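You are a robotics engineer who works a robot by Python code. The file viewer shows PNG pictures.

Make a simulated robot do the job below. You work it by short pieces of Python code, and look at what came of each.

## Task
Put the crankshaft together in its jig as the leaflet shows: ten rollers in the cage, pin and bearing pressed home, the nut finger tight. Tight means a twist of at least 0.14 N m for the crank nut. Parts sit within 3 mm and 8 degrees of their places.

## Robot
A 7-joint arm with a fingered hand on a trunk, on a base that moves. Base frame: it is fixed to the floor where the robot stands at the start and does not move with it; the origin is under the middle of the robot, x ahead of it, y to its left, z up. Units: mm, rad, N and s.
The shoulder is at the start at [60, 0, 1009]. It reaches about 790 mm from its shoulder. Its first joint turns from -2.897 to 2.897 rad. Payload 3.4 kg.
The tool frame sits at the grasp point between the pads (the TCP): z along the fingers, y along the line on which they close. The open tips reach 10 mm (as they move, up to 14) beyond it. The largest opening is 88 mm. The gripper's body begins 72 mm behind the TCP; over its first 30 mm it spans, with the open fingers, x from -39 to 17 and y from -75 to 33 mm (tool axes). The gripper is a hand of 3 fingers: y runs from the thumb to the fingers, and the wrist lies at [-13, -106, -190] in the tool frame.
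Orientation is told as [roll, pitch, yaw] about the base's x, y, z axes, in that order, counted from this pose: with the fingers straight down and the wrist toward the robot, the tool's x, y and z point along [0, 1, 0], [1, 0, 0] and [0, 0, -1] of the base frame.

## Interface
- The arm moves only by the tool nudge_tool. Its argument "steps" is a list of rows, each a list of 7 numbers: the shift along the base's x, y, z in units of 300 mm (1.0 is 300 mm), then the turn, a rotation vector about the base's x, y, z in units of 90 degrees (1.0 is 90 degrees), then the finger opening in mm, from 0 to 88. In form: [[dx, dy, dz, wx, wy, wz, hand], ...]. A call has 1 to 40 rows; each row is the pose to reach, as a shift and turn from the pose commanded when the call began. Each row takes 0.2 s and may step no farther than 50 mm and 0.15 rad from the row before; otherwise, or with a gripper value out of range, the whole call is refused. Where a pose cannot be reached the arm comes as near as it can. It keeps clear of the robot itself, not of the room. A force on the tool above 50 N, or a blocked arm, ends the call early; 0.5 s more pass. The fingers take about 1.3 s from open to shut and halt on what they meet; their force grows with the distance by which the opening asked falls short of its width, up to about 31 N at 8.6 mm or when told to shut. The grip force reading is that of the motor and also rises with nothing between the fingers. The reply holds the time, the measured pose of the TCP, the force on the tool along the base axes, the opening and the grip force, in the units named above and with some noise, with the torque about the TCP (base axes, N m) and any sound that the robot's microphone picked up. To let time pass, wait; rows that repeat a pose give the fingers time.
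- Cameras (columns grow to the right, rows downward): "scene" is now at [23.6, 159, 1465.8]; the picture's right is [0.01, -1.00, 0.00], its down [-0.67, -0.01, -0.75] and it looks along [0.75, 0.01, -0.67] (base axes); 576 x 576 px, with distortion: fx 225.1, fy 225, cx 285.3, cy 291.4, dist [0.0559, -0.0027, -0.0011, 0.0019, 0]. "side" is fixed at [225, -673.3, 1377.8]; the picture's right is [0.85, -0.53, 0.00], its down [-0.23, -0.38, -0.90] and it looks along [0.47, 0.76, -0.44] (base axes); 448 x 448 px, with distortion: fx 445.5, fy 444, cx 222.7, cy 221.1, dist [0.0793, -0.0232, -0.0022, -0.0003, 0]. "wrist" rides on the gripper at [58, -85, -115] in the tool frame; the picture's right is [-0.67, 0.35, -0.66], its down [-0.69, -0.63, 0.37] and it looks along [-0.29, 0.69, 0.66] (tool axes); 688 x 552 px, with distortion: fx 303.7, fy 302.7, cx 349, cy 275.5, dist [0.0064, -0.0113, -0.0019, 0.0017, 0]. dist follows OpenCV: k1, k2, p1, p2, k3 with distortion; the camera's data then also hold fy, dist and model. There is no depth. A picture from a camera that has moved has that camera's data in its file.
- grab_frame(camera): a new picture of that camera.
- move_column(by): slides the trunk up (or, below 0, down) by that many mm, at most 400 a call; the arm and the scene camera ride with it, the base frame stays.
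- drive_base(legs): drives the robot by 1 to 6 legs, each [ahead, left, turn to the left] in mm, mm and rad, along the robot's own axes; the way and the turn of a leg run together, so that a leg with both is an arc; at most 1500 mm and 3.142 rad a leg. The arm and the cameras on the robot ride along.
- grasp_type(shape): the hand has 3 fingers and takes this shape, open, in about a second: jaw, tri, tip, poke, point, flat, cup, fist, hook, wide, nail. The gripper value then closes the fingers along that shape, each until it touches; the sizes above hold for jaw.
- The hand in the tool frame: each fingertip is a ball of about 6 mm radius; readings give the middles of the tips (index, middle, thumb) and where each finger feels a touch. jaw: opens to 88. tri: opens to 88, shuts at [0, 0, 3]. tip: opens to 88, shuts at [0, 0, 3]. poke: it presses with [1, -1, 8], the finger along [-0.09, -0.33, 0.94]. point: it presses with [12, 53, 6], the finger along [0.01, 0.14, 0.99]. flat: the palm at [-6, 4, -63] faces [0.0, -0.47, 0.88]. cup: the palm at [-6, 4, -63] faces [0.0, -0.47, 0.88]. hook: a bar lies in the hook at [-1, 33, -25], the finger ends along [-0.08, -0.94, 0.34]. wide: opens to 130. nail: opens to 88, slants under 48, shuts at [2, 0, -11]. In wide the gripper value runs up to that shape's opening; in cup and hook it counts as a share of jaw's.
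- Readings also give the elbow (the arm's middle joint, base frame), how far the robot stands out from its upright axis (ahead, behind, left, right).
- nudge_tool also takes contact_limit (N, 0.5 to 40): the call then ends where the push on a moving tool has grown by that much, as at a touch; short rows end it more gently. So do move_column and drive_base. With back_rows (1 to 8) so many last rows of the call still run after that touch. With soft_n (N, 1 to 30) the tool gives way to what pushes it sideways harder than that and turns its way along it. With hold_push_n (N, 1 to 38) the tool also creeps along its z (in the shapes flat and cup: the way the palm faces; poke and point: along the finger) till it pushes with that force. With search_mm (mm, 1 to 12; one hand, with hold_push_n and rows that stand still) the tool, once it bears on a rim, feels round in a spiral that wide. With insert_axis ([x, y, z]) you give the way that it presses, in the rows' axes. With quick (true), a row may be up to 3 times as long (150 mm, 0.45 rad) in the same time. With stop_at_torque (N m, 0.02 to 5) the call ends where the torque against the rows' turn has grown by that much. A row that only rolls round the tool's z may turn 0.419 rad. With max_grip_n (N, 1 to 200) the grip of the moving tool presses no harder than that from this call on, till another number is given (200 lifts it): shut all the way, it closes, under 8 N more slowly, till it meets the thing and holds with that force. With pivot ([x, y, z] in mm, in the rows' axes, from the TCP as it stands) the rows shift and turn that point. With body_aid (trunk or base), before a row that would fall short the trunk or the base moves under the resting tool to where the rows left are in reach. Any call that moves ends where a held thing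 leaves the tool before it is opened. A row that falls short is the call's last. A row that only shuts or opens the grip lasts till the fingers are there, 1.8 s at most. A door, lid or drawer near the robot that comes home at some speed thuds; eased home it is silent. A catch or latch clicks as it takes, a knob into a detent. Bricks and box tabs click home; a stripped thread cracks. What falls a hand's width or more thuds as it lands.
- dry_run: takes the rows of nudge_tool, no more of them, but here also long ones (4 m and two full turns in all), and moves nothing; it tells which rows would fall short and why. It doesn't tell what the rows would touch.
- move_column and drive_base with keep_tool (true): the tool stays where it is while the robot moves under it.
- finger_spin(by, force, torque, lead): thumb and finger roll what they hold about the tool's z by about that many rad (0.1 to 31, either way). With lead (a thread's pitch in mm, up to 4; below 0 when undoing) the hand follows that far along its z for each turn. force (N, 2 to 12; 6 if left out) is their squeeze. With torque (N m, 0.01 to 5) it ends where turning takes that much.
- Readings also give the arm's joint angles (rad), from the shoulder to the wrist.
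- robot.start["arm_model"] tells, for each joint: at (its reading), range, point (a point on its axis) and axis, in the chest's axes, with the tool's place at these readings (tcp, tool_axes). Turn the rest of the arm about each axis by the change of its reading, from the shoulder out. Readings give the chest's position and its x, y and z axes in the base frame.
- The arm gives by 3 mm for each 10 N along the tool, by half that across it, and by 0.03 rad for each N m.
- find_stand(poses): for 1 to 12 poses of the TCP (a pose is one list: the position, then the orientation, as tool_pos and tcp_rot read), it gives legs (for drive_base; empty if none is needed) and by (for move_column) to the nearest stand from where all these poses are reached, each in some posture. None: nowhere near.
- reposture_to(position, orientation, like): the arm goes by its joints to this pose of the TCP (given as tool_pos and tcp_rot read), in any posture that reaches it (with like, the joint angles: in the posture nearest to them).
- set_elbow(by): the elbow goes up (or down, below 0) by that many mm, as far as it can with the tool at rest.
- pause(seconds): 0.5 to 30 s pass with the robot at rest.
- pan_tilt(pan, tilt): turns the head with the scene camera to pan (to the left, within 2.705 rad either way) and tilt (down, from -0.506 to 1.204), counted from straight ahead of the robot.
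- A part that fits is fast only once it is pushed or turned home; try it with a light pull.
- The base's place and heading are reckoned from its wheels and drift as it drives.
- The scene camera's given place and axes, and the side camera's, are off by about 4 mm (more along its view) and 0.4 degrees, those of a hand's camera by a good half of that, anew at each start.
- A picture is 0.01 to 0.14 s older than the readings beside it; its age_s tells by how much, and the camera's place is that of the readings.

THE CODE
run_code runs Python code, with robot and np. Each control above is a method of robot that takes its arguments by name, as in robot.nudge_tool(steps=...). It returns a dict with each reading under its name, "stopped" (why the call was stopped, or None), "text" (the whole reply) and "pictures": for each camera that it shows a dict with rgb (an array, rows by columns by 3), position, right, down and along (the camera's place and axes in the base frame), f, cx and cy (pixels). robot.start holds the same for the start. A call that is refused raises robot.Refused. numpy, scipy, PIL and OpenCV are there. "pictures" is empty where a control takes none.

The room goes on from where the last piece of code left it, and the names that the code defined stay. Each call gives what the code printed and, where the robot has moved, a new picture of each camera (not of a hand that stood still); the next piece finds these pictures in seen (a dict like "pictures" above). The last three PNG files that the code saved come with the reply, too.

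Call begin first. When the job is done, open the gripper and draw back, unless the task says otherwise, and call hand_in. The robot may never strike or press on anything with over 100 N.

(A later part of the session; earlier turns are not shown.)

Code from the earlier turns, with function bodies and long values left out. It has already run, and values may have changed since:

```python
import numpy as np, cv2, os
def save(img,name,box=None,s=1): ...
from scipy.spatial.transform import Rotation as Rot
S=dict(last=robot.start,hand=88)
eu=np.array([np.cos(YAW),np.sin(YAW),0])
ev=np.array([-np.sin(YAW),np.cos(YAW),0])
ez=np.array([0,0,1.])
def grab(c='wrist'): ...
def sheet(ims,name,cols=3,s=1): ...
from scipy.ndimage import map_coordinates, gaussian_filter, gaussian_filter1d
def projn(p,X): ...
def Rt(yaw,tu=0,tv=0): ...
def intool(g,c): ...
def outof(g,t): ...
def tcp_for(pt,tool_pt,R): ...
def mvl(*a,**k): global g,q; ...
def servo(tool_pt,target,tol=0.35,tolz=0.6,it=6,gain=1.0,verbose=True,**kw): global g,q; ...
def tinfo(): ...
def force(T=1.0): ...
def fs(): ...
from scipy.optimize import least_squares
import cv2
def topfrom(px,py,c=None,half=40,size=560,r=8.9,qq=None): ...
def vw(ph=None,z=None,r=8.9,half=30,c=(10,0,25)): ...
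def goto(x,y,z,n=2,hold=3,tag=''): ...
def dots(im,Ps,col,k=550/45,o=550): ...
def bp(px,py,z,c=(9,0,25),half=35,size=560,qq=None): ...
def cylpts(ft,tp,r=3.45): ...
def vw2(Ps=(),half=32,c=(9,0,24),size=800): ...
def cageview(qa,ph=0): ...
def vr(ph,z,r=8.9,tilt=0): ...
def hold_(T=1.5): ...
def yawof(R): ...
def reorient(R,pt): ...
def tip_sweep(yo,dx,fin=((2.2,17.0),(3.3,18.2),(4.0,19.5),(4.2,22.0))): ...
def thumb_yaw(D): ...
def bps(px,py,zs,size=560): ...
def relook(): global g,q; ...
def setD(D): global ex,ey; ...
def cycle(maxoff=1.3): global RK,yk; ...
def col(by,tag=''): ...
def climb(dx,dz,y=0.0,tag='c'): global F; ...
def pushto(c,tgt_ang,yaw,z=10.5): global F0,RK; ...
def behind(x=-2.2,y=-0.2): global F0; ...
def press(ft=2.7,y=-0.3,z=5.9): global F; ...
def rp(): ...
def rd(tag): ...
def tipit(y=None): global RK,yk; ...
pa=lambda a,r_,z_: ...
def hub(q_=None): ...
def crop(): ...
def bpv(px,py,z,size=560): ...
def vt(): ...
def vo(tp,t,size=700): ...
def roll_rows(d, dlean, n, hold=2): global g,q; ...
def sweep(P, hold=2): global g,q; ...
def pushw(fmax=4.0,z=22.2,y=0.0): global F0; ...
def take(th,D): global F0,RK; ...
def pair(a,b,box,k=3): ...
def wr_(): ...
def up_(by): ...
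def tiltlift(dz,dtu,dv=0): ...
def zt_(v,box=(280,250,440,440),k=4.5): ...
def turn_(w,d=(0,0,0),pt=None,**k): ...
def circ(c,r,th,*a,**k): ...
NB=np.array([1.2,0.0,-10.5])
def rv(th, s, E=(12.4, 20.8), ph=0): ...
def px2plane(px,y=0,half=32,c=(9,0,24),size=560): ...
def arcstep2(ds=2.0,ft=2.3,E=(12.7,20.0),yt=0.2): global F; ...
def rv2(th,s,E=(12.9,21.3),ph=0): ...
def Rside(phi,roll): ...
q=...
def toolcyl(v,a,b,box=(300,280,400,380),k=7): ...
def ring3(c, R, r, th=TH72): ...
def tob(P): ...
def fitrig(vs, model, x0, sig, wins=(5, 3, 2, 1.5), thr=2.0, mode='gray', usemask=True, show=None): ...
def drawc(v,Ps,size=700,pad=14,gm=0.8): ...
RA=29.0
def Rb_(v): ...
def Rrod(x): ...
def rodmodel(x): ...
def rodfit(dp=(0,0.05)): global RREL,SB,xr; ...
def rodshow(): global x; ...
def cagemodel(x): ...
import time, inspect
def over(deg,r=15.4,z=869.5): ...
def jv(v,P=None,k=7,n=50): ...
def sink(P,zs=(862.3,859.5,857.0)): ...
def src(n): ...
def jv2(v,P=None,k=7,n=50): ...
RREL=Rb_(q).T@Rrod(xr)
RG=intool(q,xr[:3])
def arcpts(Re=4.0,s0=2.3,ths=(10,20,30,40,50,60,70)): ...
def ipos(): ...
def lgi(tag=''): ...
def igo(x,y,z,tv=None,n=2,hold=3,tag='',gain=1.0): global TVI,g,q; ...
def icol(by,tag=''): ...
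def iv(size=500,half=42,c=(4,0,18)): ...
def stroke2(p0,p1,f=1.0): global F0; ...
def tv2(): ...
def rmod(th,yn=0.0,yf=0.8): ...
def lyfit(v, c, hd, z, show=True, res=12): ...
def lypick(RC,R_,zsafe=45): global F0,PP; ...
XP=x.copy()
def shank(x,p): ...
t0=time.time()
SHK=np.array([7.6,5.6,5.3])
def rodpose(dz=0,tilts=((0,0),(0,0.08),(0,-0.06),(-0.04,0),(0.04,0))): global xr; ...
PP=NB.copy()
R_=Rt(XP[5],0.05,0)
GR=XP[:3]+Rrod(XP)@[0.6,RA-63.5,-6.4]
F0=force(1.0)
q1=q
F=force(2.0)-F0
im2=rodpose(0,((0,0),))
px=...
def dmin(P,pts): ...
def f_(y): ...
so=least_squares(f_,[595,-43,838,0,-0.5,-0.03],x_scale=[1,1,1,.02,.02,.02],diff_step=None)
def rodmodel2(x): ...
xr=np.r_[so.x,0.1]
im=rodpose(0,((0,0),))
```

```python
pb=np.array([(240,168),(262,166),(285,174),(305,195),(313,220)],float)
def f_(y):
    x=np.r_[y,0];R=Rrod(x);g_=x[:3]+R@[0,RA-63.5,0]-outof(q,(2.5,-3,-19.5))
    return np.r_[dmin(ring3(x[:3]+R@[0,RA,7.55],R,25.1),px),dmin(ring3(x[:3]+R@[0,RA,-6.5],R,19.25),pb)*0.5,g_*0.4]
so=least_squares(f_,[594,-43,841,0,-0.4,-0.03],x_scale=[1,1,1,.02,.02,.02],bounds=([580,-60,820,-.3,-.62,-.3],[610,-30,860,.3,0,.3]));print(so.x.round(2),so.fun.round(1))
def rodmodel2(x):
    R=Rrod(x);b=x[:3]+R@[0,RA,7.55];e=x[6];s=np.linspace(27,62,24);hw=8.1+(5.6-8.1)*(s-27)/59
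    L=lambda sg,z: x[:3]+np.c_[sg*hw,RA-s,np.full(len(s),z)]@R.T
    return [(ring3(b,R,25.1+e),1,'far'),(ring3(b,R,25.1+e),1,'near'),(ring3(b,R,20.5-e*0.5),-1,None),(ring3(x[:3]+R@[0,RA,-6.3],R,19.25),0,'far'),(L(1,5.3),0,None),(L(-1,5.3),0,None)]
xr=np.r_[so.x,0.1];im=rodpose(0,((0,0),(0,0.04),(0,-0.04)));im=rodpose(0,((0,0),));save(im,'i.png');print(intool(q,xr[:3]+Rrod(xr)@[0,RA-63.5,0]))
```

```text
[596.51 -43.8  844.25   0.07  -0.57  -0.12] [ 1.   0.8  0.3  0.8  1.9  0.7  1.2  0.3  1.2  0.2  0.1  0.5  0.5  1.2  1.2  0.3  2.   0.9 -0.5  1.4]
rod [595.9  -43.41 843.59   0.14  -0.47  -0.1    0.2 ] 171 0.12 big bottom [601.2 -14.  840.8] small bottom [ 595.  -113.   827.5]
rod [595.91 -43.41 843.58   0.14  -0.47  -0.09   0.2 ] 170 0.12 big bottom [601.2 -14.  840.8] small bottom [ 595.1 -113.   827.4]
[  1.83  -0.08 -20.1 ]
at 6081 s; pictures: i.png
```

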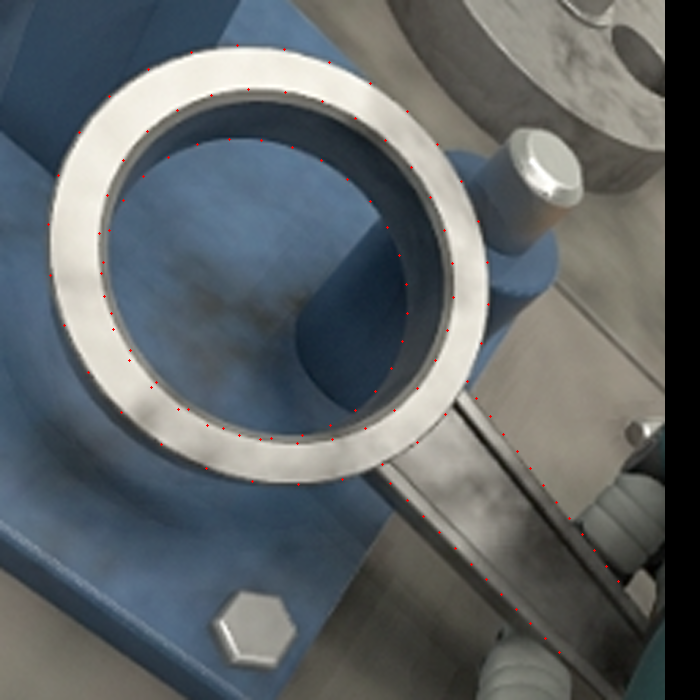

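```python
t0=time.time();E_=np.array([eu,ev,ez])
def rodlock():
    global RREL,RG,BB,SB
    R=Rrod(xr);RREL=Rb_(q).T@R;RG=intool(q,xr[:3]);BB=intool(q,xr[:3]+R@[0,RA,-7.55]);SB=intool(q,xr[:3]+R@[0,RA-100,-7.55])
def rodguess():
    global xr
    Rr=Rb_(q)@RREL;yaw=np.arctan2(-Rr[0,1],Rr[1,1]);w=Rot.from_matrix(Rot.from_rotvec([0,0,-yaw]).as_matrix()@Rr).as_rotvec();xr=np.r_[outof(q,RG),w[0],w[1],yaw+w[2],0.2]
def rodlevel(tu=0.0): 
    dR=Rrod(np.array([0,0,0,tu,0,-0.005]))@(Rb_(q)@RREL).T;return E_.T@dR@E_@S['cR']
rodlock();R_=rodlevel()
mvl(d=(-4,0,62),step=12,w=0);mvl(tcp_for((634.4,40,898),RG,R_),R_,step=14,astep=0.06,hold=3);tinfo();print(S['last']['joint angles'],q['sig'])
rodguess();im=rodpose(0,((0,0),(0,0.04),(0,-0.04)));rodlock();R_=rodlevel()
mvl(tcp_for((634.4,69,873),BB,R_),R_,step=6);servo(BB,(634.4,69,872),tol=0.5,tolz=1,it=2,verbose=False);rodguess();im2=rodpose(0,((0,0),));rodlock()
sheet([im,im2],'i.png',2);print(time.time()-t0)
```

```text
t 6084.9 gap 0.1 grip 14.9 tips [  3.6   0.2 -10.2] [  3.6  -7.1 -11.2] touch [[4.0, -2.2, -11.2], [-7.1, 2.7, -27.5], [3.8, -3.7, -9.8]] F [0.29, 0.26, -1.67] 
[0.166, 0.082, 0.302, 1.452, -0.108, 1.442, 0.091] 0.06676643279803407
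rod [636.92  40.86 894.79   0.02  -0.02   0.1    0.2 ] 76 0.41 big bottom [634.3  69.9 887.9] small bottom [643.8 -29.6 885.7]
rod [635.47  38.96 880.03  -0.12   0.06   0.01   0.2 ] 71 0.59 big bottom [634.6  66.8 869.1] small bottom [635.9 -32.4 881.1]
24.434792518615723
at 6087 s; pictures: scene, wrist, side, i.png
```

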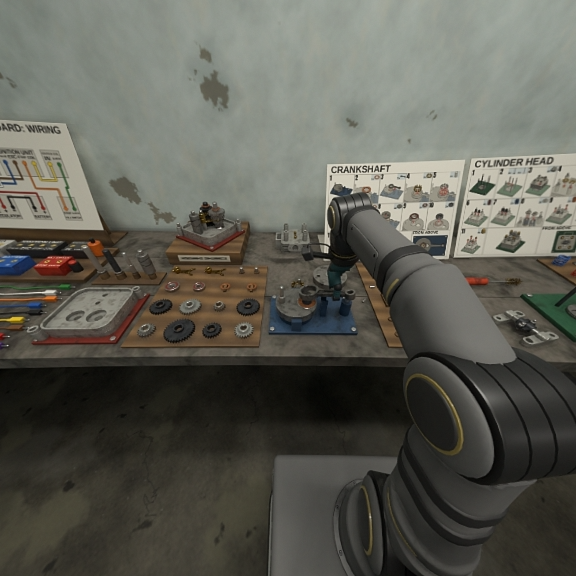

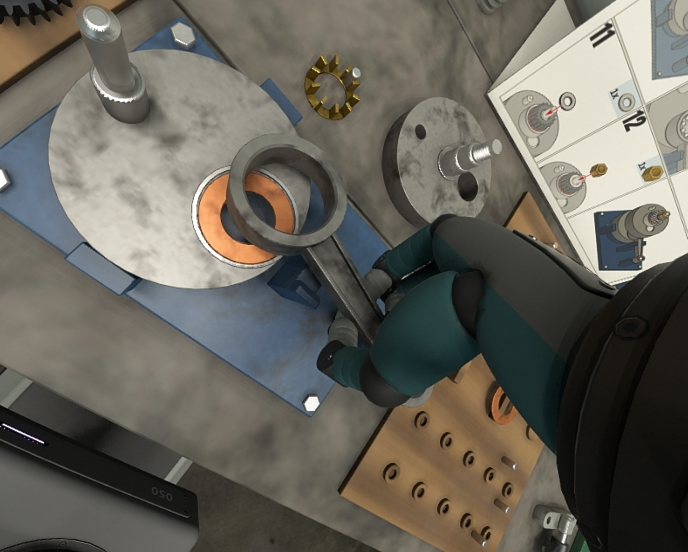

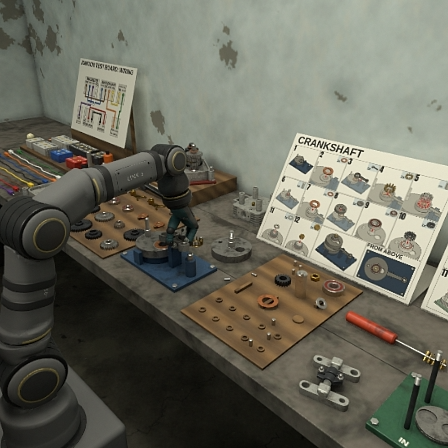

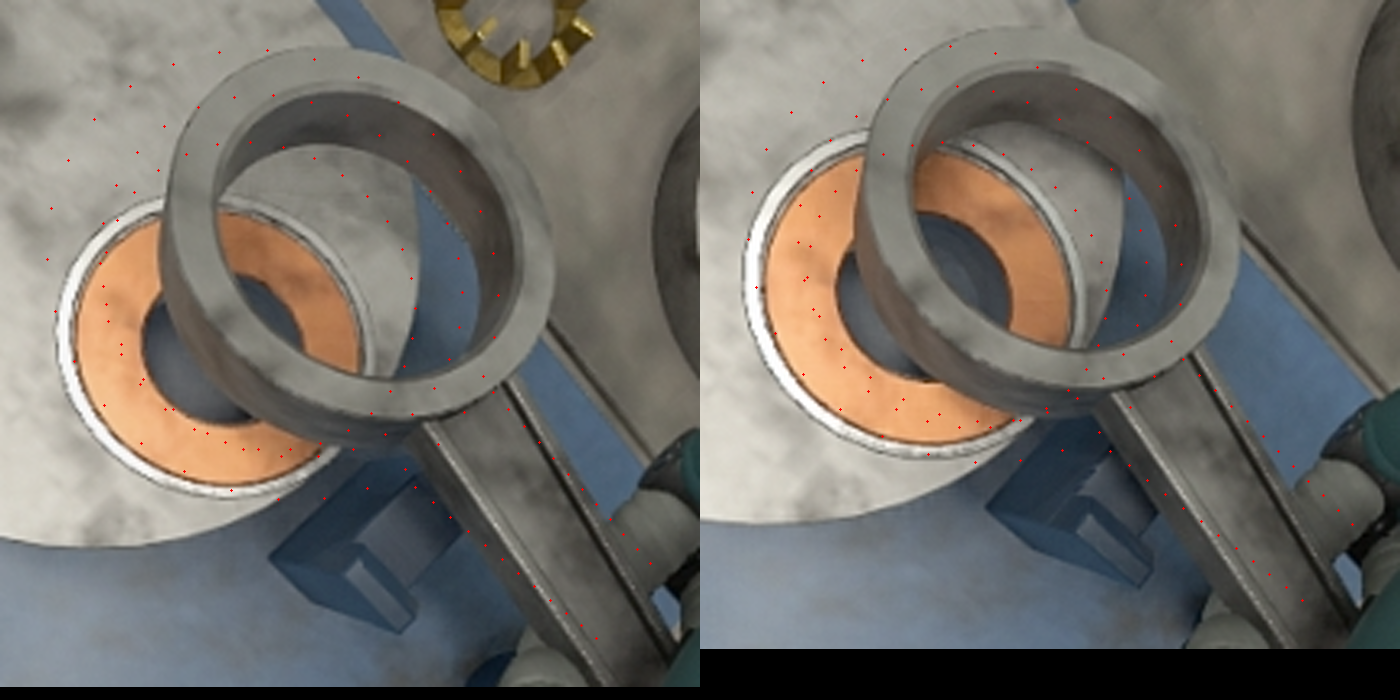

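```python
tinfo()
px=np.array([(283,133),(315,143),(338,168),(347,200),(335,226),(315,236),(295,238),(262,227),(238,203),(229,175),(240,148),(260,136)],float);pb=np.array([(262,166),(285,163),(308,172),(323,192),(327,210)],float)
best=None
for w0 in ((0.1,0.15,-0.15),(0.0,0.2,-0.2),(0.15,0.05,-0.1)):
    so=least_squares(f_,np.r_[outof(q,(36,3,-20)),w0],x_scale=[1,1,1,.02,.02,.02])
    if best is None or so.cost<best.cost: best=so
print(best.x.round(2),best.fun.round(1))
xr=np.r_[best.x,0.1];im=rodpose(0,((0,0),(0,0.04),(0,-0.04)));im=rodpose(0,((0,0),));save(im,'i.png');print(intool(q,xr[:3]+Rrod(xr)@[0,RA-63.5,0]))
```

```text
t 6086.7 gap 0.1 grip 14.7 tips [  3.6   0.2 -10.2] [  3.6  -7.1 -11.2] touch [[3.8, -1.3, -11.1], [-6.8, 2.8, -27.4], [2.5, -4.8, -10.3]] F [-0.08, 0.2, -2.25] 
[640.85  38.7  876.15  -0.31   0.05  -0.41] [0.3 0.5 1.1 0.4 0.8 0.3 0.4 0.6 0.2 1.2 0.3 0.6 0.2 0.3 0.7 0.3 0.9 1.1 1.  1.1]
rod [640.02  36.93 875.42  -0.22   0.09  -0.35   0.2 ] 138 0.20 big bottom [648.3  62.3 861.8] small bottom [615.8 -29.8 883.4]
rod [639.84  36.64 875.16  -0.27   0.09  -0.36   0.2 ] 129 0.26 big bottom [648.   61.4 860.3] small bottom [615.2 -29.4 886.5]
[  2.01  -0.21 -21.31]
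at 6087 s; pictures: i.png
```

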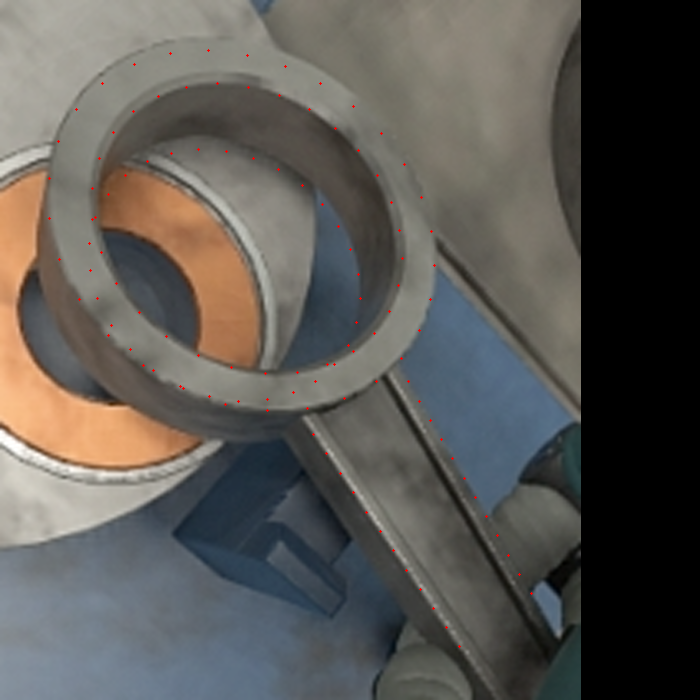

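```python
t0=time.time();GPT=np.array([2.0,-0.2,-20.6])
def rodsearch(rng=(0.24,0.2,0.3),st=0.04):
    global xr
    im=np.log(gaussian_filter(q['rgb'].astype(float).mean(2),0.8)+15);gy,gx=np.gradient(im);gp=outof(q,GPT);res=[]
    for a in xr[3]+np.arange(-rng[0],rng[0]+1e-6,st):
        for b in xr[4]+np.arange(-rng[1],rng[1]+1e-6,0.1):
            for c in xr[5]+np.arange(-rng[2],rng[2]+1e-6,st):
                x=np.array([0,0,0,a,b,c,0.1]);x[:3]=gp-Rrod(x)@[0,RA-63.5,0];M=rodmodel2(x);s=0
                for j in (0,2,4,5):
                    p=projn(q,tob(M[j][0][::2]));t=np.gradient(p,axis=0);n=np.c_[t[:,1],-t[:,0]];n/=np.linalg.norm(n,axis=1)[:,None]
                    s+=np.sqrt(abs(map_coordinates(gx,p.T[::-1],order=1)*n[:,0]+map_coordinates(gy,p.T[::-1],order=1)*n[:,1])).sum()
                res.append((s,x))
    res.sort(key=lambda r:-r[0]);best=None
    for s,x0 in res[:6]:
        x=fitrig([q],rodmodel2,x0,[1.0,1.0,1.0,0.08,0.08,0.08,0.1],wins=(4,2.5,1.5,1.2));n,m=fitrig.info
        if best is None or n/(0.25+m)>best[0]: best=(n/(0.25+m),x,fitrig.info)
    xr=best[1];R=Rrod(xr);print('rod',xr.round(2),'%d %.2f'%best[2],'big bottom',(xr[:3]+R@[0,RA,-7.55]).round(1),'small bottom',(xr[:3]+R@[0,RA-100,-7.55]).round(1),'gp',intool(q,xr[:3]+R@[0,RA-63.5,0]).round(1));rodlock()
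    return drawc(q,[m[0] for m in rodmodel2(xr)],size=600)
rodlock();up_(18);rodguess();ims=[rodsearch((0.12,0.1,0.12))]
for frac in (0.5,1.0):
    Rt_=rodlevel();R_=Rot.from_rotvec(frac*Rot.from_matrix(Rt_@S['cR'].T).as_rotvec()).as_matrix()@S['cR']
    mvl(tcp_for((634.2,5.5,897),GPT,R_),R_,step=5,astep=0.035,hold=3);tinfo();rodguess();ims.append(rodsearch((0.16,0.2,0.2)))
sheet(ims,'i.png',3);print(time.time()-t0,S['last']['joint angles'])
```

```text
F [-0.4 -0.  -1.9] T [-0.1, 0.07, 0.0] p [622.97   3.86 892.11] tips [3.6, 0.2, -10.2] [3.6, -7.1, -11.2]
rod [639.53  36.89 892.74  -0.21   0.09  -0.35  -0.02] 152 0.17 big bottom [647.8  62.3 879.2] small bottom [615.1 -29.8 900.5] gp [  2.    0.8 -20.1]
  t 6090.3 gap 0.1 grip 15.3 tips [  3.6   0.2 -10.2] [  3.6  -7.1 -11.2] touch [[3.8, -1.8, -10.9], [-7.1, 3.7, -26.8], [2.8, -4.6, -10.1]] F [-0.15, -0.03, -1.97] 
rod [641.24  39.05 893.23  -0.1    0.05  -0.18  -0.04] 151 0.19 big bottom [645.9  66.7 882.8] small bottom [627.9 -31.1 893. ] gp [  1.9   1.1 -20. ]
  t 6092.4 gap 0.1 grip 15.1 tips [  3.8   0.5 -10.9] [  3.1  -7.8 -11. ] touch [[4.2, -2.3, -11.0], [-7.2, 2.0, -27.0], [3.4, -3.9, -9.9]] F [0.11, -0.28, -2.06] 
rod [635.    39.56 895.86  -0.04   0.02  -0.02   0.1 ] 113 0.19 big bottom [635.3  68.2 887.1] small bottom [633.7 -31.7 891.3] gp [  1.9  -0.  -21.2]
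39.19829607009888 [0.253, 0.005, 0.255, 1.623, 0.175, 1.25, -0.312]
at 6092 s; pictures: scene, wrist, side, i.png
```

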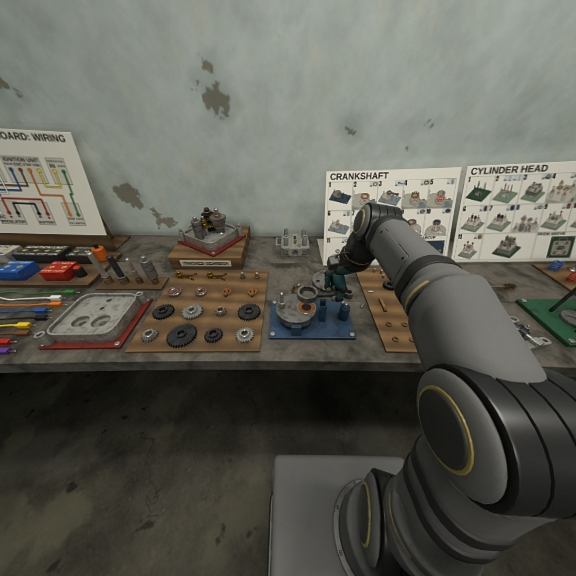

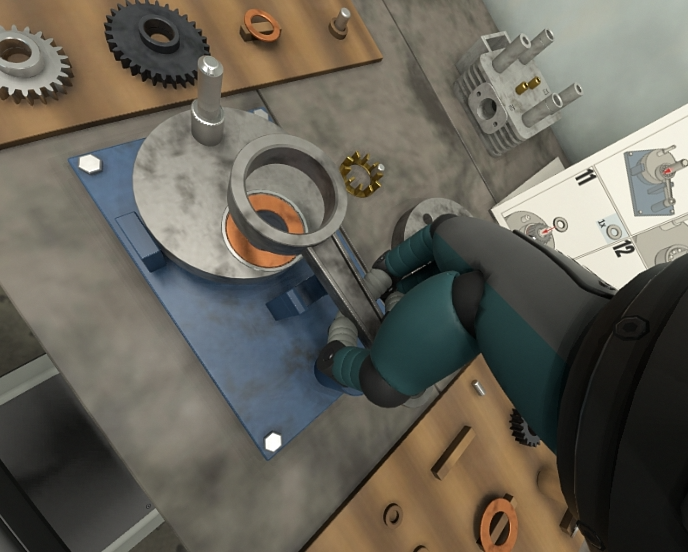

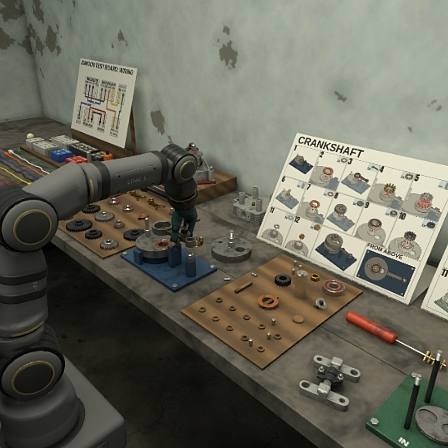

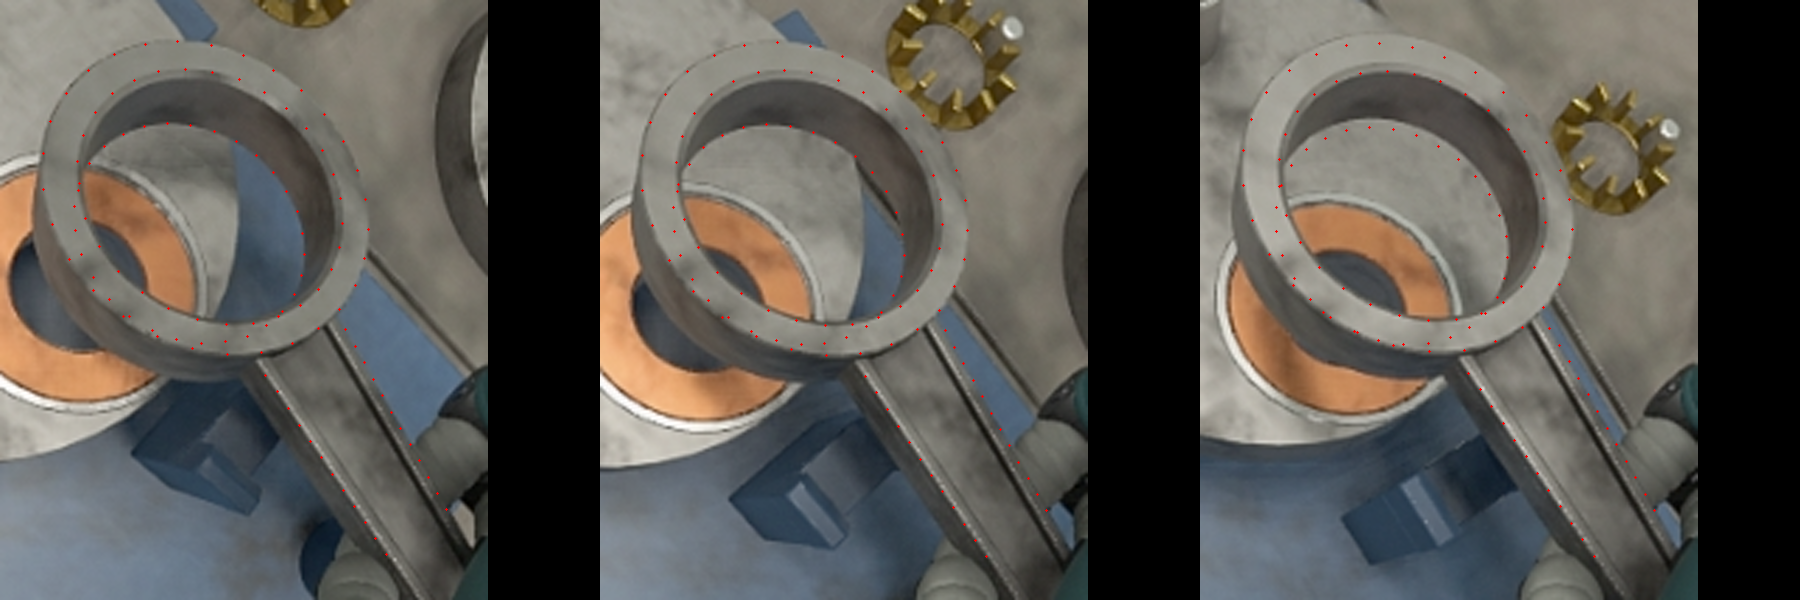

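```python
t0=time.time()
def rodmodel2(x):
    R=Rrod(x);b=x[:3]+R@[0,RA,7.55];e=x[6];s=np.linspace(27,62,24);hw=8.1+(5.6-8.1)*(s-27)/59
    L=lambda sg,z: x[:3]+np.c_[sg*hw,RA-s,np.full(len(s),z)]@R.T
    return [(ring3(b,R,25.1+e),0,'far'),(ring3(b,R,25.1+e),1,'near'),(ring3(b,R,20.5-e*0.5),-1,None),(ring3(x[:3]+R@[0,RA,-6.3],R,19.25),1,'far'),(L(1,5.3),0,None),(L(-1,5.3),0,None),(ring3(x[:3]+R@[0,RA,-6.9],R,25.1+e),0,'near')]
def rodref(size=600):
    global xr
    rodguess();best=None
    for d in ((0,0,0),(0.03,0,-0.02),(-0.03,0,0.02),(0,0,0.03),(0,0,-0.03)):
        x0=xr.copy();x0[3:6]+=d;gp=xr[:3]+Rrod(xr)@[0,RA-63.5,0];x0[:3]=gp-Rrod(x0)@[0,RA-63.5,0]
        x=fitrig([q],rodmodel2,x0,[1.0,1.0,1.0,0.08,0.08,0.08,0.1],wins=(4,2.5,1.5,1.2));n,m=fitrig.info
        if best is None or n/(0.25+m)>best[0]: best=(n/(0.25+m),x,fitrig.info)
    xr=best[1];R=Rrod(xr);print('rod',xr[3:].round(3),'%d %.2f'%best[2],'big bottom',(xr[:3]+R@[0,RA,-7.55]).round(1),'small bottom',(xr[:3]+R@[0,RA-100,-7.55]).round(1),'gp',intool(q,xr[:3]+R@[0,RA-63.5,0]).round(1));rodlock()
    return drawc(q,[m[0] for m in rodmodel2(xr)],size=size)
ims=[rodref()];rodref()
R_=rodlevel(0.02);mvl(tcp_for((633.9,-31,872),SB,R_),R_,step=5,astep=0.03,hold=3);ims.append(rodref())
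R_=rodlevel(0.02);mvl(d=np.array([633.9,-31,870.5])-outof(q,SB),R=R_,step=2,hold=3);servo(SB,(633.9,-31,870),tol=0.5,tolz=1,it=2,verbose=False);ims.append(rodref());tinfo()
sheet(ims,'i.png',3);save(np.mean([grab('side')['rgb'] for i in range(3)],0).astype(np.uint8),'j.png',(140,205,230,285),9);print(time.time()-t0)
```

```text
rod [-0.    0.01 -0.01  0.02] 176 0.18 big bottom [635.2  68.8 888.5] small bottom [634.6 -31.2 888.6] gp [  1.9   0.9 -20.2]
rod [-0.    0.01 -0.01  0.02] 176 0.19 big bottom [635.2  68.8 888.6] small bottom [634.6 -31.2 888.6] gp [  1.9   0.8 -20.3]
rod [ 0.01  0.01 -0.01  0.03] 175 0.18 big bottom [634.1  68.5 873.7] small bottom [633.  -31.4 872.2] gp [  1.9   0.7 -20.4]
rod [ 0.02  0.   -0.    0.02] 172 0.18 big bottom [634.2  69.  872.2] small bottom [634.1 -31.  870.1] gp [  1.9   0.7 -20.3]
  t 6094.8 gap 0.1 grip 15.4 tips [  3.8   0.5 -10.9] [  3.1  -7.8 -11. ] touch [[4.2, -2.0, -10.7], [-6.5, 3.0, -26.6], [3.2, -3.4, -9.6]] F [-0.21, -0.12, -1.93] 
25.806771993637085
at 6095 s; pictures: scene, wrist, side, i.png, j.png
```

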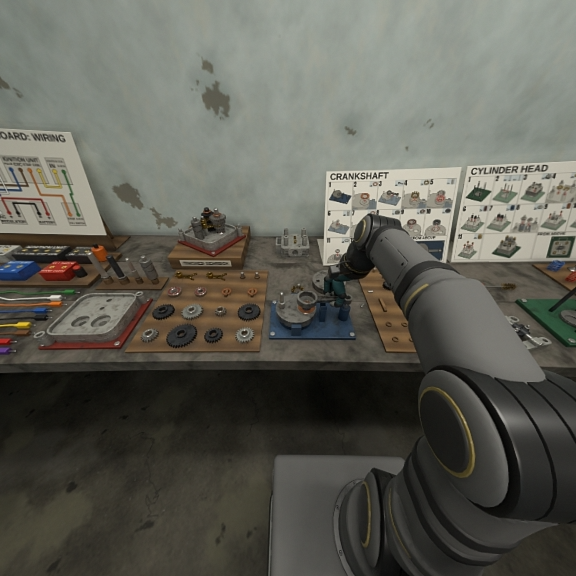

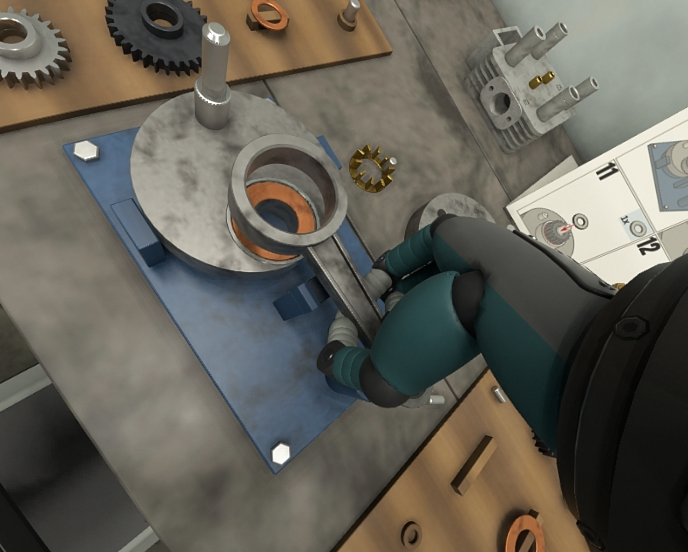

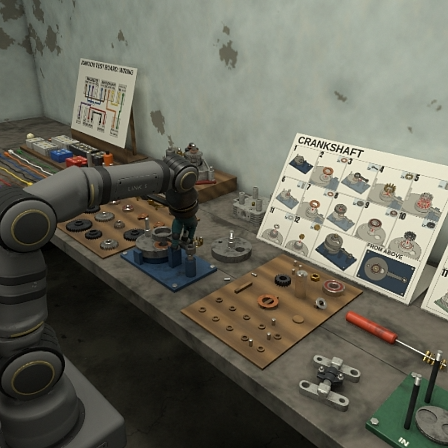

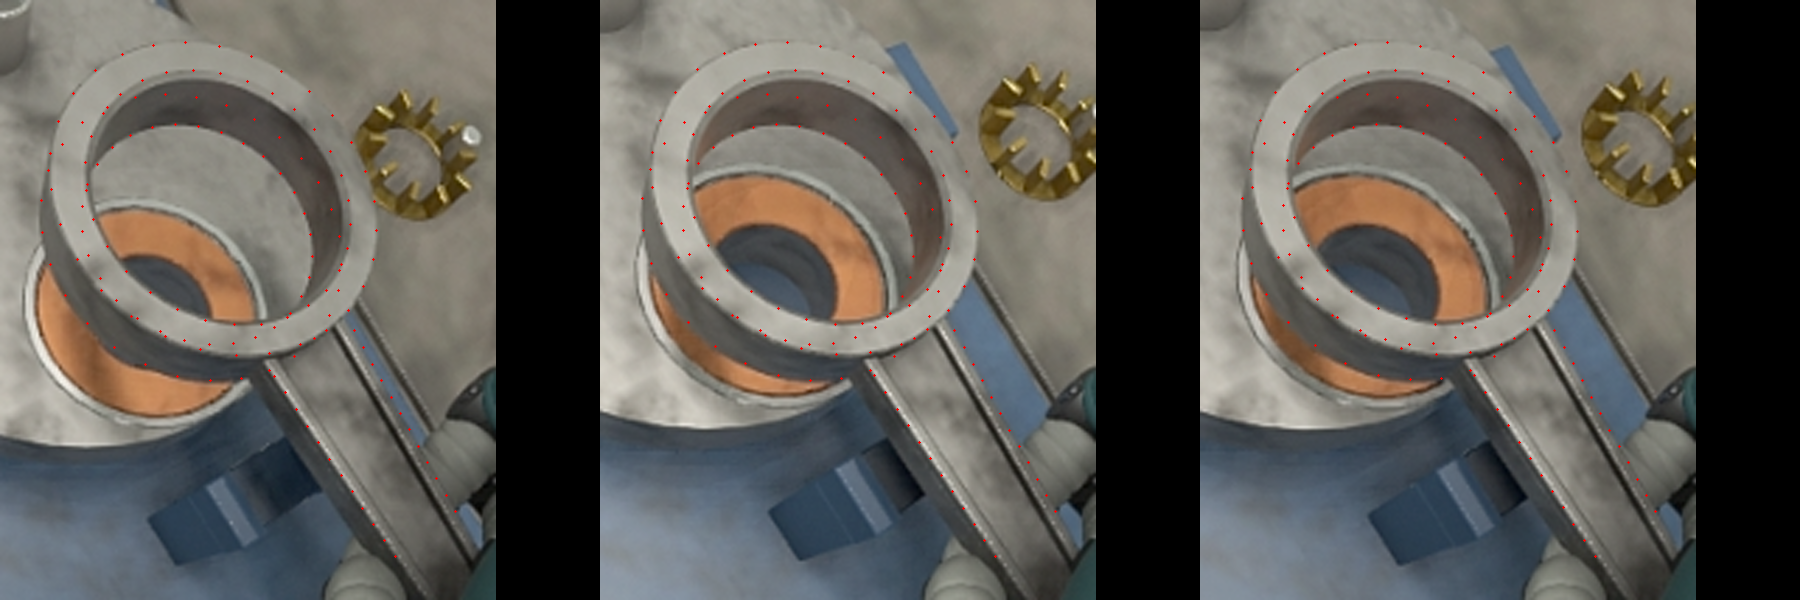

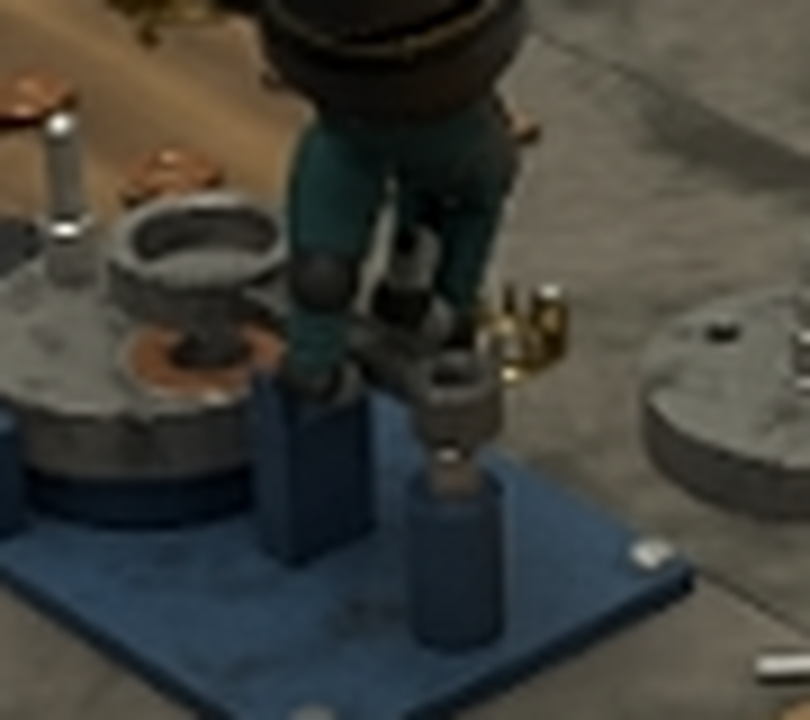

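```python
F0=force(1.0);PP=GPT;ims=[]
for by in (-4,-4,-4,-3,-2,-1.5):
    up_(by);ims.append(rodref(450));F=fs()-F0
    if np.linalg.norm(F)>2.0: break
    e=np.array([634.4,69.0])-outof(q,BB)[:2]
    if np.hypot(*e)>0.7 and outof(q,BB)[2]>854.5: mvl(d=np.r_[e*0.6,0],w=0)
tinfo();sheet(ims[-3:],'i.png',3)
```

```text
F [ 0.4 -1.2 -0.2] T [-0.03, 0.01, -0.03] p [632.99   5.47 875.23] tips [3.8, 0.5, -10.9] [3.1, -7.8, -11.0]
rod [ 0.02  0.01 -0.01  0.02] 175 0.20 big bottom [634.   69.3 868.5] small bottom [633.2 -30.7 866.7] gp [  1.9   0.5 -20.5]
F [ 0.1 -1.1 -0.2] T [-0.04, -0.04, -0.01] p [633.12   5.23 871.34] tips [3.8, 0.5, -10.9] [3.1, -7.8, -11.0]
rod [-0.01  0.02 -0.04  0.13] 164 0.18 big bottom [636.5  68.9 863. ] small bottom [632.  -31.  863.6] gp [  2.    0.6 -20.4]
F [ 0.4 -2.1  0.3] T [-0.03, 0.01, -0.03] p [632.42   5.43 867.79] tips [3.8, 0.5, -10.9] [3.1, -7.8, -11.0]
rod [ 0.    0.02 -0.03  0.11] 165 0.20 big bottom [634.6  69.  859.9] small bottom [631.7 -30.9 859.9] gp [  1.9   0.4 -20.5]
  t 6100.9 gap 0.1 grip 15.3 tips [  3.8   0.5 -10.9] [  3.1  -7.8 -11. ] touch [[3.3, -1.4, -10.9], [-6.8, 2.2, -27.4], [2.3, -4.6, -9.5]] F [0.24, -1.97, -1.44]
at 6101 s; pictures: scene, wrist, side, i.png
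```

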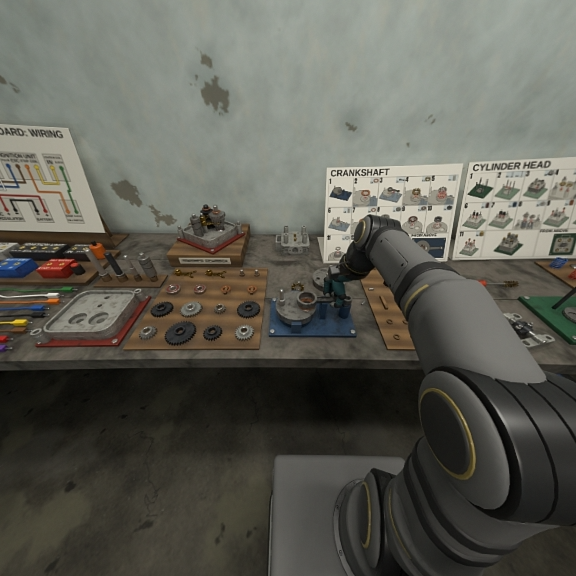

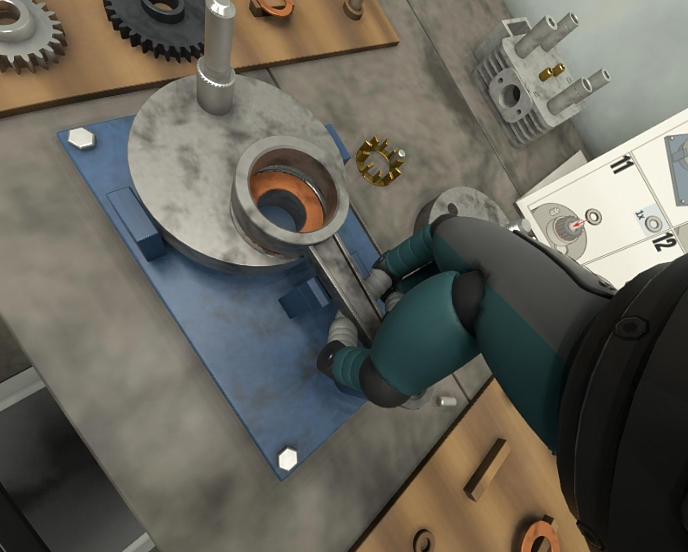

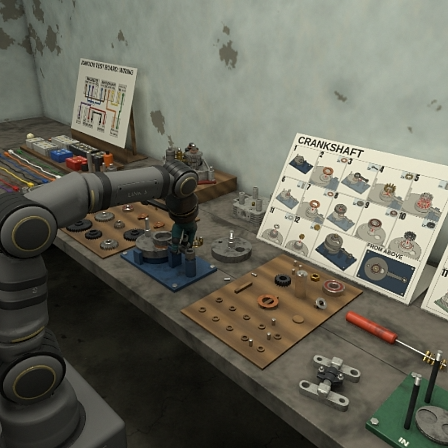

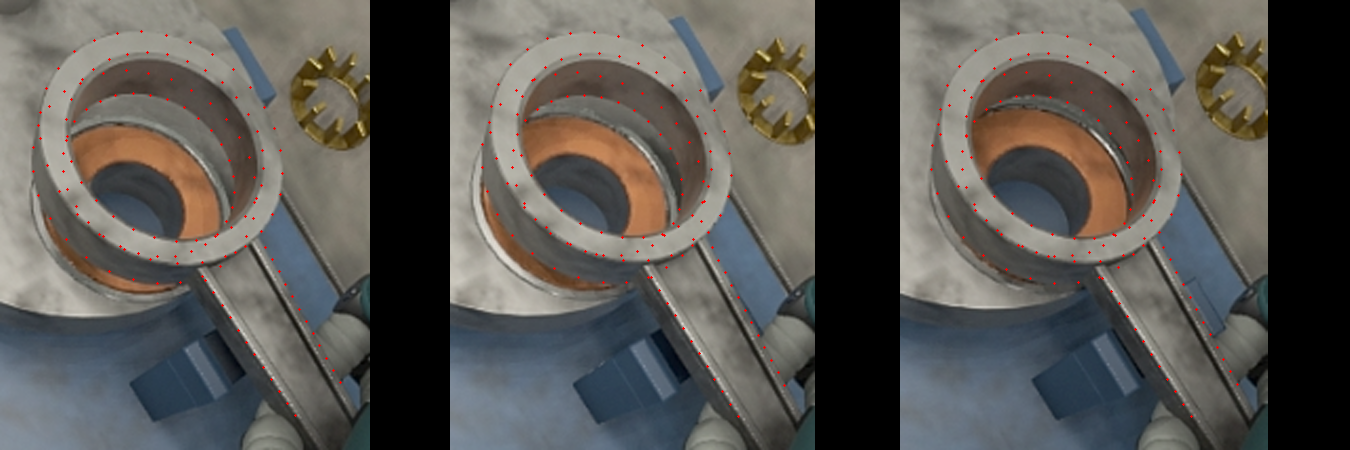

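```python
import time,inspect
import linecache
ims=[]
for by in (-2.5,-2.5):
    up_(by);ims.append(rodref(600));tinfo()
    if (fs()-F0)[2]>3: break
sheet(ims,'a.png',cols=2)
```

```text
F [ 1.1 -1.7  0.2] T [-0.01, -0.02, -0.01] p [632.18   5.42 865.06] tips [3.8, 0.5, -10.9] [3.1, -7.8, -11.0]
rod [ 0.    0.02 -0.03  0.12] 158 0.19 big bottom [634.8  69.1 857.2] small bottom [631.6 -30.9 856.8] gp [  1.9   0.7 -20.3]
  t 6102.3 gap 0.1 grip 15.2 tips [  3.8   0.5 -10.9] [  3.1  -7.8 -11. ] touch [[4.1, -1.9, -11.4], [-6.5, 3.7, -27.0], [3.6, -4.2, -10.4]] F [0.99, -1.54, -1.53] 
F [ 1.3 -2.3  0.1] T [-0.02, -0.02, -0.02] p [631.95   5.36 862.25] tips [3.8, 0.5, -10.9] [3.1, -7.8, -11.0]
rod [ 0.    0.02 -0.03  0.11] 162 0.20 big bottom [634.5  69.  854.3] small bottom [631.5 -31.  854.2] gp [  1.9   0.7 -20.4]
  t 6103.8 gap 0.1 grip 14.5 tips [  3.8   0.5 -10.9] [  3.1  -7.8 -11. ] touch [[4.1, -1.8, -10.8], [-6.8, 3.1, -26.7], [2.8, -4.6, -10.2]] F [1.15, -2.16, -1.67]
at 6104 s; pictures: scene, wrist, side, a.png
```

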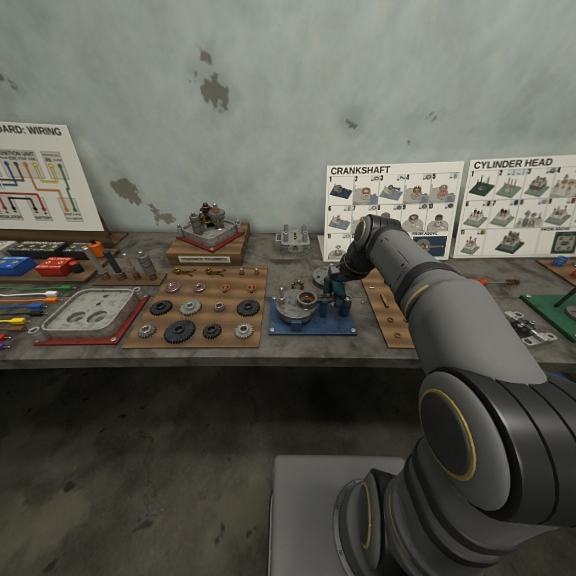

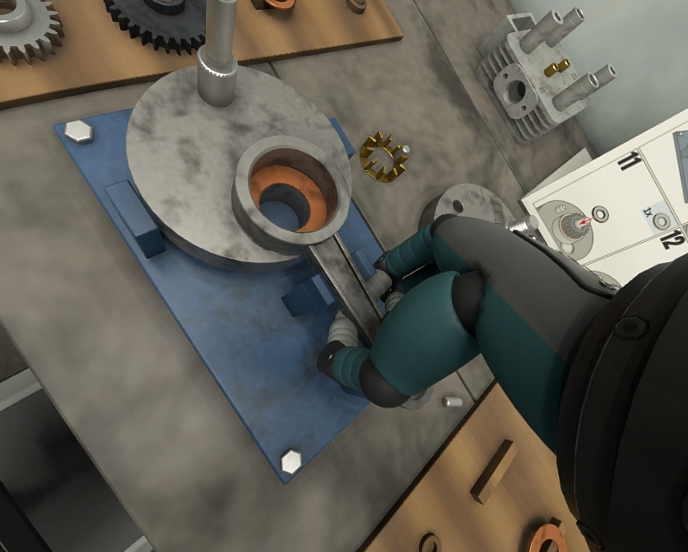

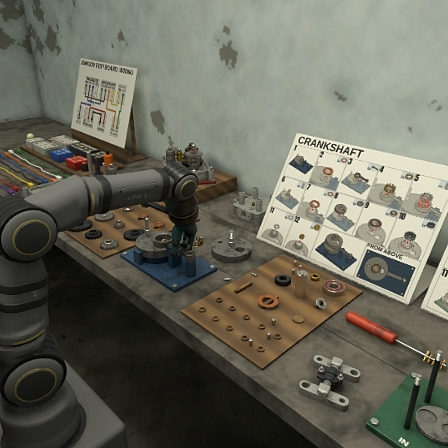

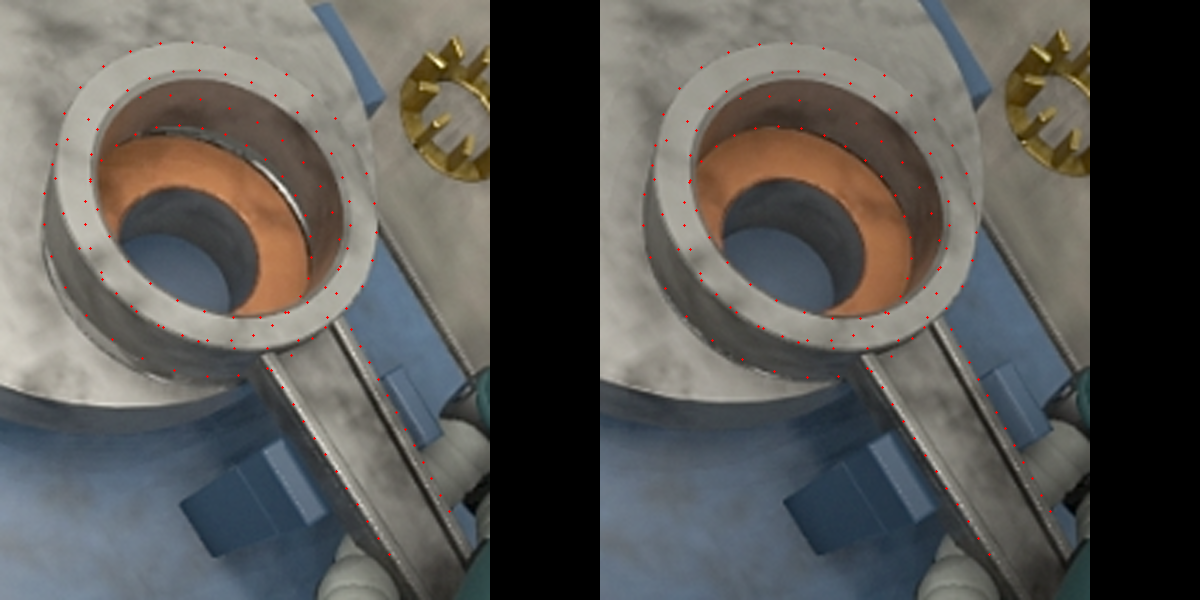

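```python
ims=[]
up_(-1.5);ims.append(rodref(600));tinfo()
for h,dz in ((6,0.0),(12,1.0),(18,1.0),(24,1.0)):
    mvl(d=(0,0,dz),hand=h,hold=3,w=0);tinfo();print(fs()-F0)
ims.append(zt_(q,(200,110,440,400),2))
sheet(ims,'a.png',cols=2)
```

```text
F [ 1.  -1.5  1.3] T [0.0, 0.0, -0.01] p [632.24   5.48 861.3 ] tips [3.8, 0.5, -10.9] [3.1, -7.8, -11.0]
rod [-0.01  0.02 -0.03  0.09] 171 0.20 big bottom [634.8  69.  853.1] small bottom [631.6 -30.9 853.7] gp [  1.9   0.5 -20.6]
  t 6105.4 gap 0.1 grip 15.3 tips [  3.8   0.5 -10.9] [  3.1  -7.8 -11. ] touch [[3.9, -1.9, -11.5], [-6.8, 2.9, -27.5], [2.6, -4.1, -10.4]] F [0.85, -1.41, -0.44] 
  t 6107.6 gap 6.1 grip 8.6 tips [  2.9   6.7 -11.2] [  3.4  -8.8 -13.8] touch [[3.8, 6.5, -14.7], [-7.1, 2.9, -26.3], [2.2, -4.4, -13.3]] F [1.59, -0.66, 4.51] 
[ 1.52 -1.12  6.29]
  t 6109.0 gap 14.3 grip 0.0 tips [  1.4  13.7 -10. ] [  2.3 -13.2 -10.3] touch [[3.1, 10.7, -13.0], [-7.5, 4.2, -21.5], None] F [2.14, -1.0, 7.54] 
[ 1.98 -1.57  9.32]
  t 6109.9 gap 18.9 grip 0.1 tips [  2.1  16.  -10.2] [  2.1 -15.7 -10.9] touch [[3.4, 12.5, -10.9], [-7.8, 4.1, -19.5], None] F [2.57, -0.98, 13.99] 
[ 2.4  -1.65 15.77]
  t 6111.1 gap 24.1 grip 0.0 tips [ 2.  17.6 -9.8] [  2.4 -19.  -11.3] touch [None, [-7.8, 3.9, -19.1], None] F [1.74, -1.45, 11.86] 
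[ 1.49 -1.92 13.64]
Traceback (most recent call last):
  File "code617", line 6, in <module>
    sheet(ims,'a.png',cols=2)
    ~~~~~^^^^^^^^^^^^^^^^^^^^
  File "code8", line 14, in sheet
    for i,im in enumerate(ims): M[i//cols*h:(i//cols+1)*h,i%cols*w:(i%cols+1)*w]=im
                                ~^^^^^^^^^^^^^^^^^^^^^^^^^^^^^^^^^^^^^^^^^^^^^^^
ValueError: could not broadcast input array from shape (580,480,3) into shape (600,600,3)
at 6111 s; pictures: scene, wrist, side
```

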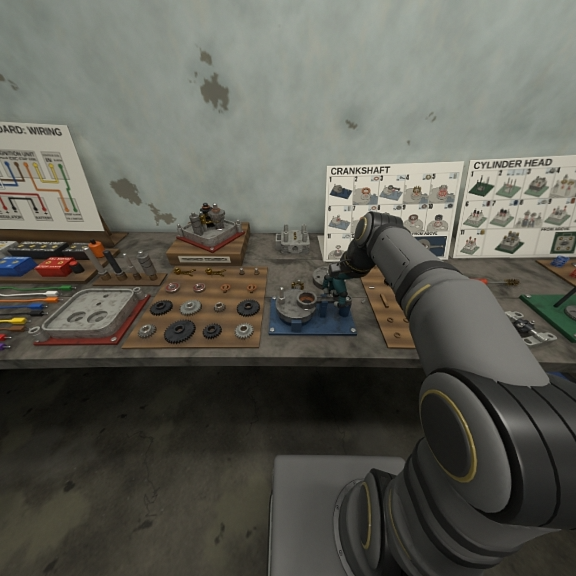

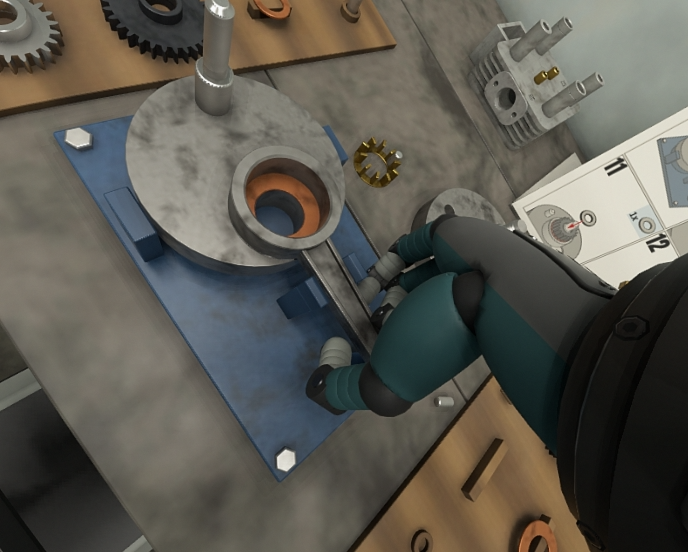

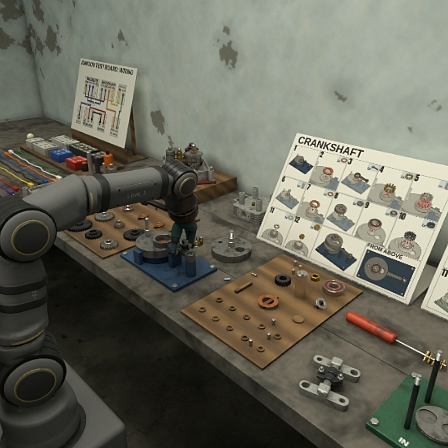

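```python
mvl(d=(0,0,3),hand=32,hold=3,w=0);tinfo()
mvl(d=(0,0,3),hand=40,hold=3,w=0);tinfo()
mvl(d=(0,0.5,25),step=6,contact_limit=5);tinfo()
```

```text
t 6112.0 gap 31.8 grip 0.1 tips [  1.8  21.8 -10.4] [  1.1 -22.1 -10.6] touch [None, [-7.6, 3.9, -19.6], None] F [3.92, -1.12, 7.26] 
  t 6112.9 gap 40.3 grip 0.0 tips [ 0.9 25.8 -9.6] [  2.1 -25.9 -10.4] touch [None, [-7.9, 5.6, -19.2], None] F [0.6, -0.03, 1.51] 
  t 6114.5 gap 40.2 grip 0.0 tips [ 0.9 25.8 -9.6] [  2.1 -25.9 -10.4] touch None F [-0.22, 0.15, -0.24] 
at 6115 s; pictures: scene, wrist, side
```

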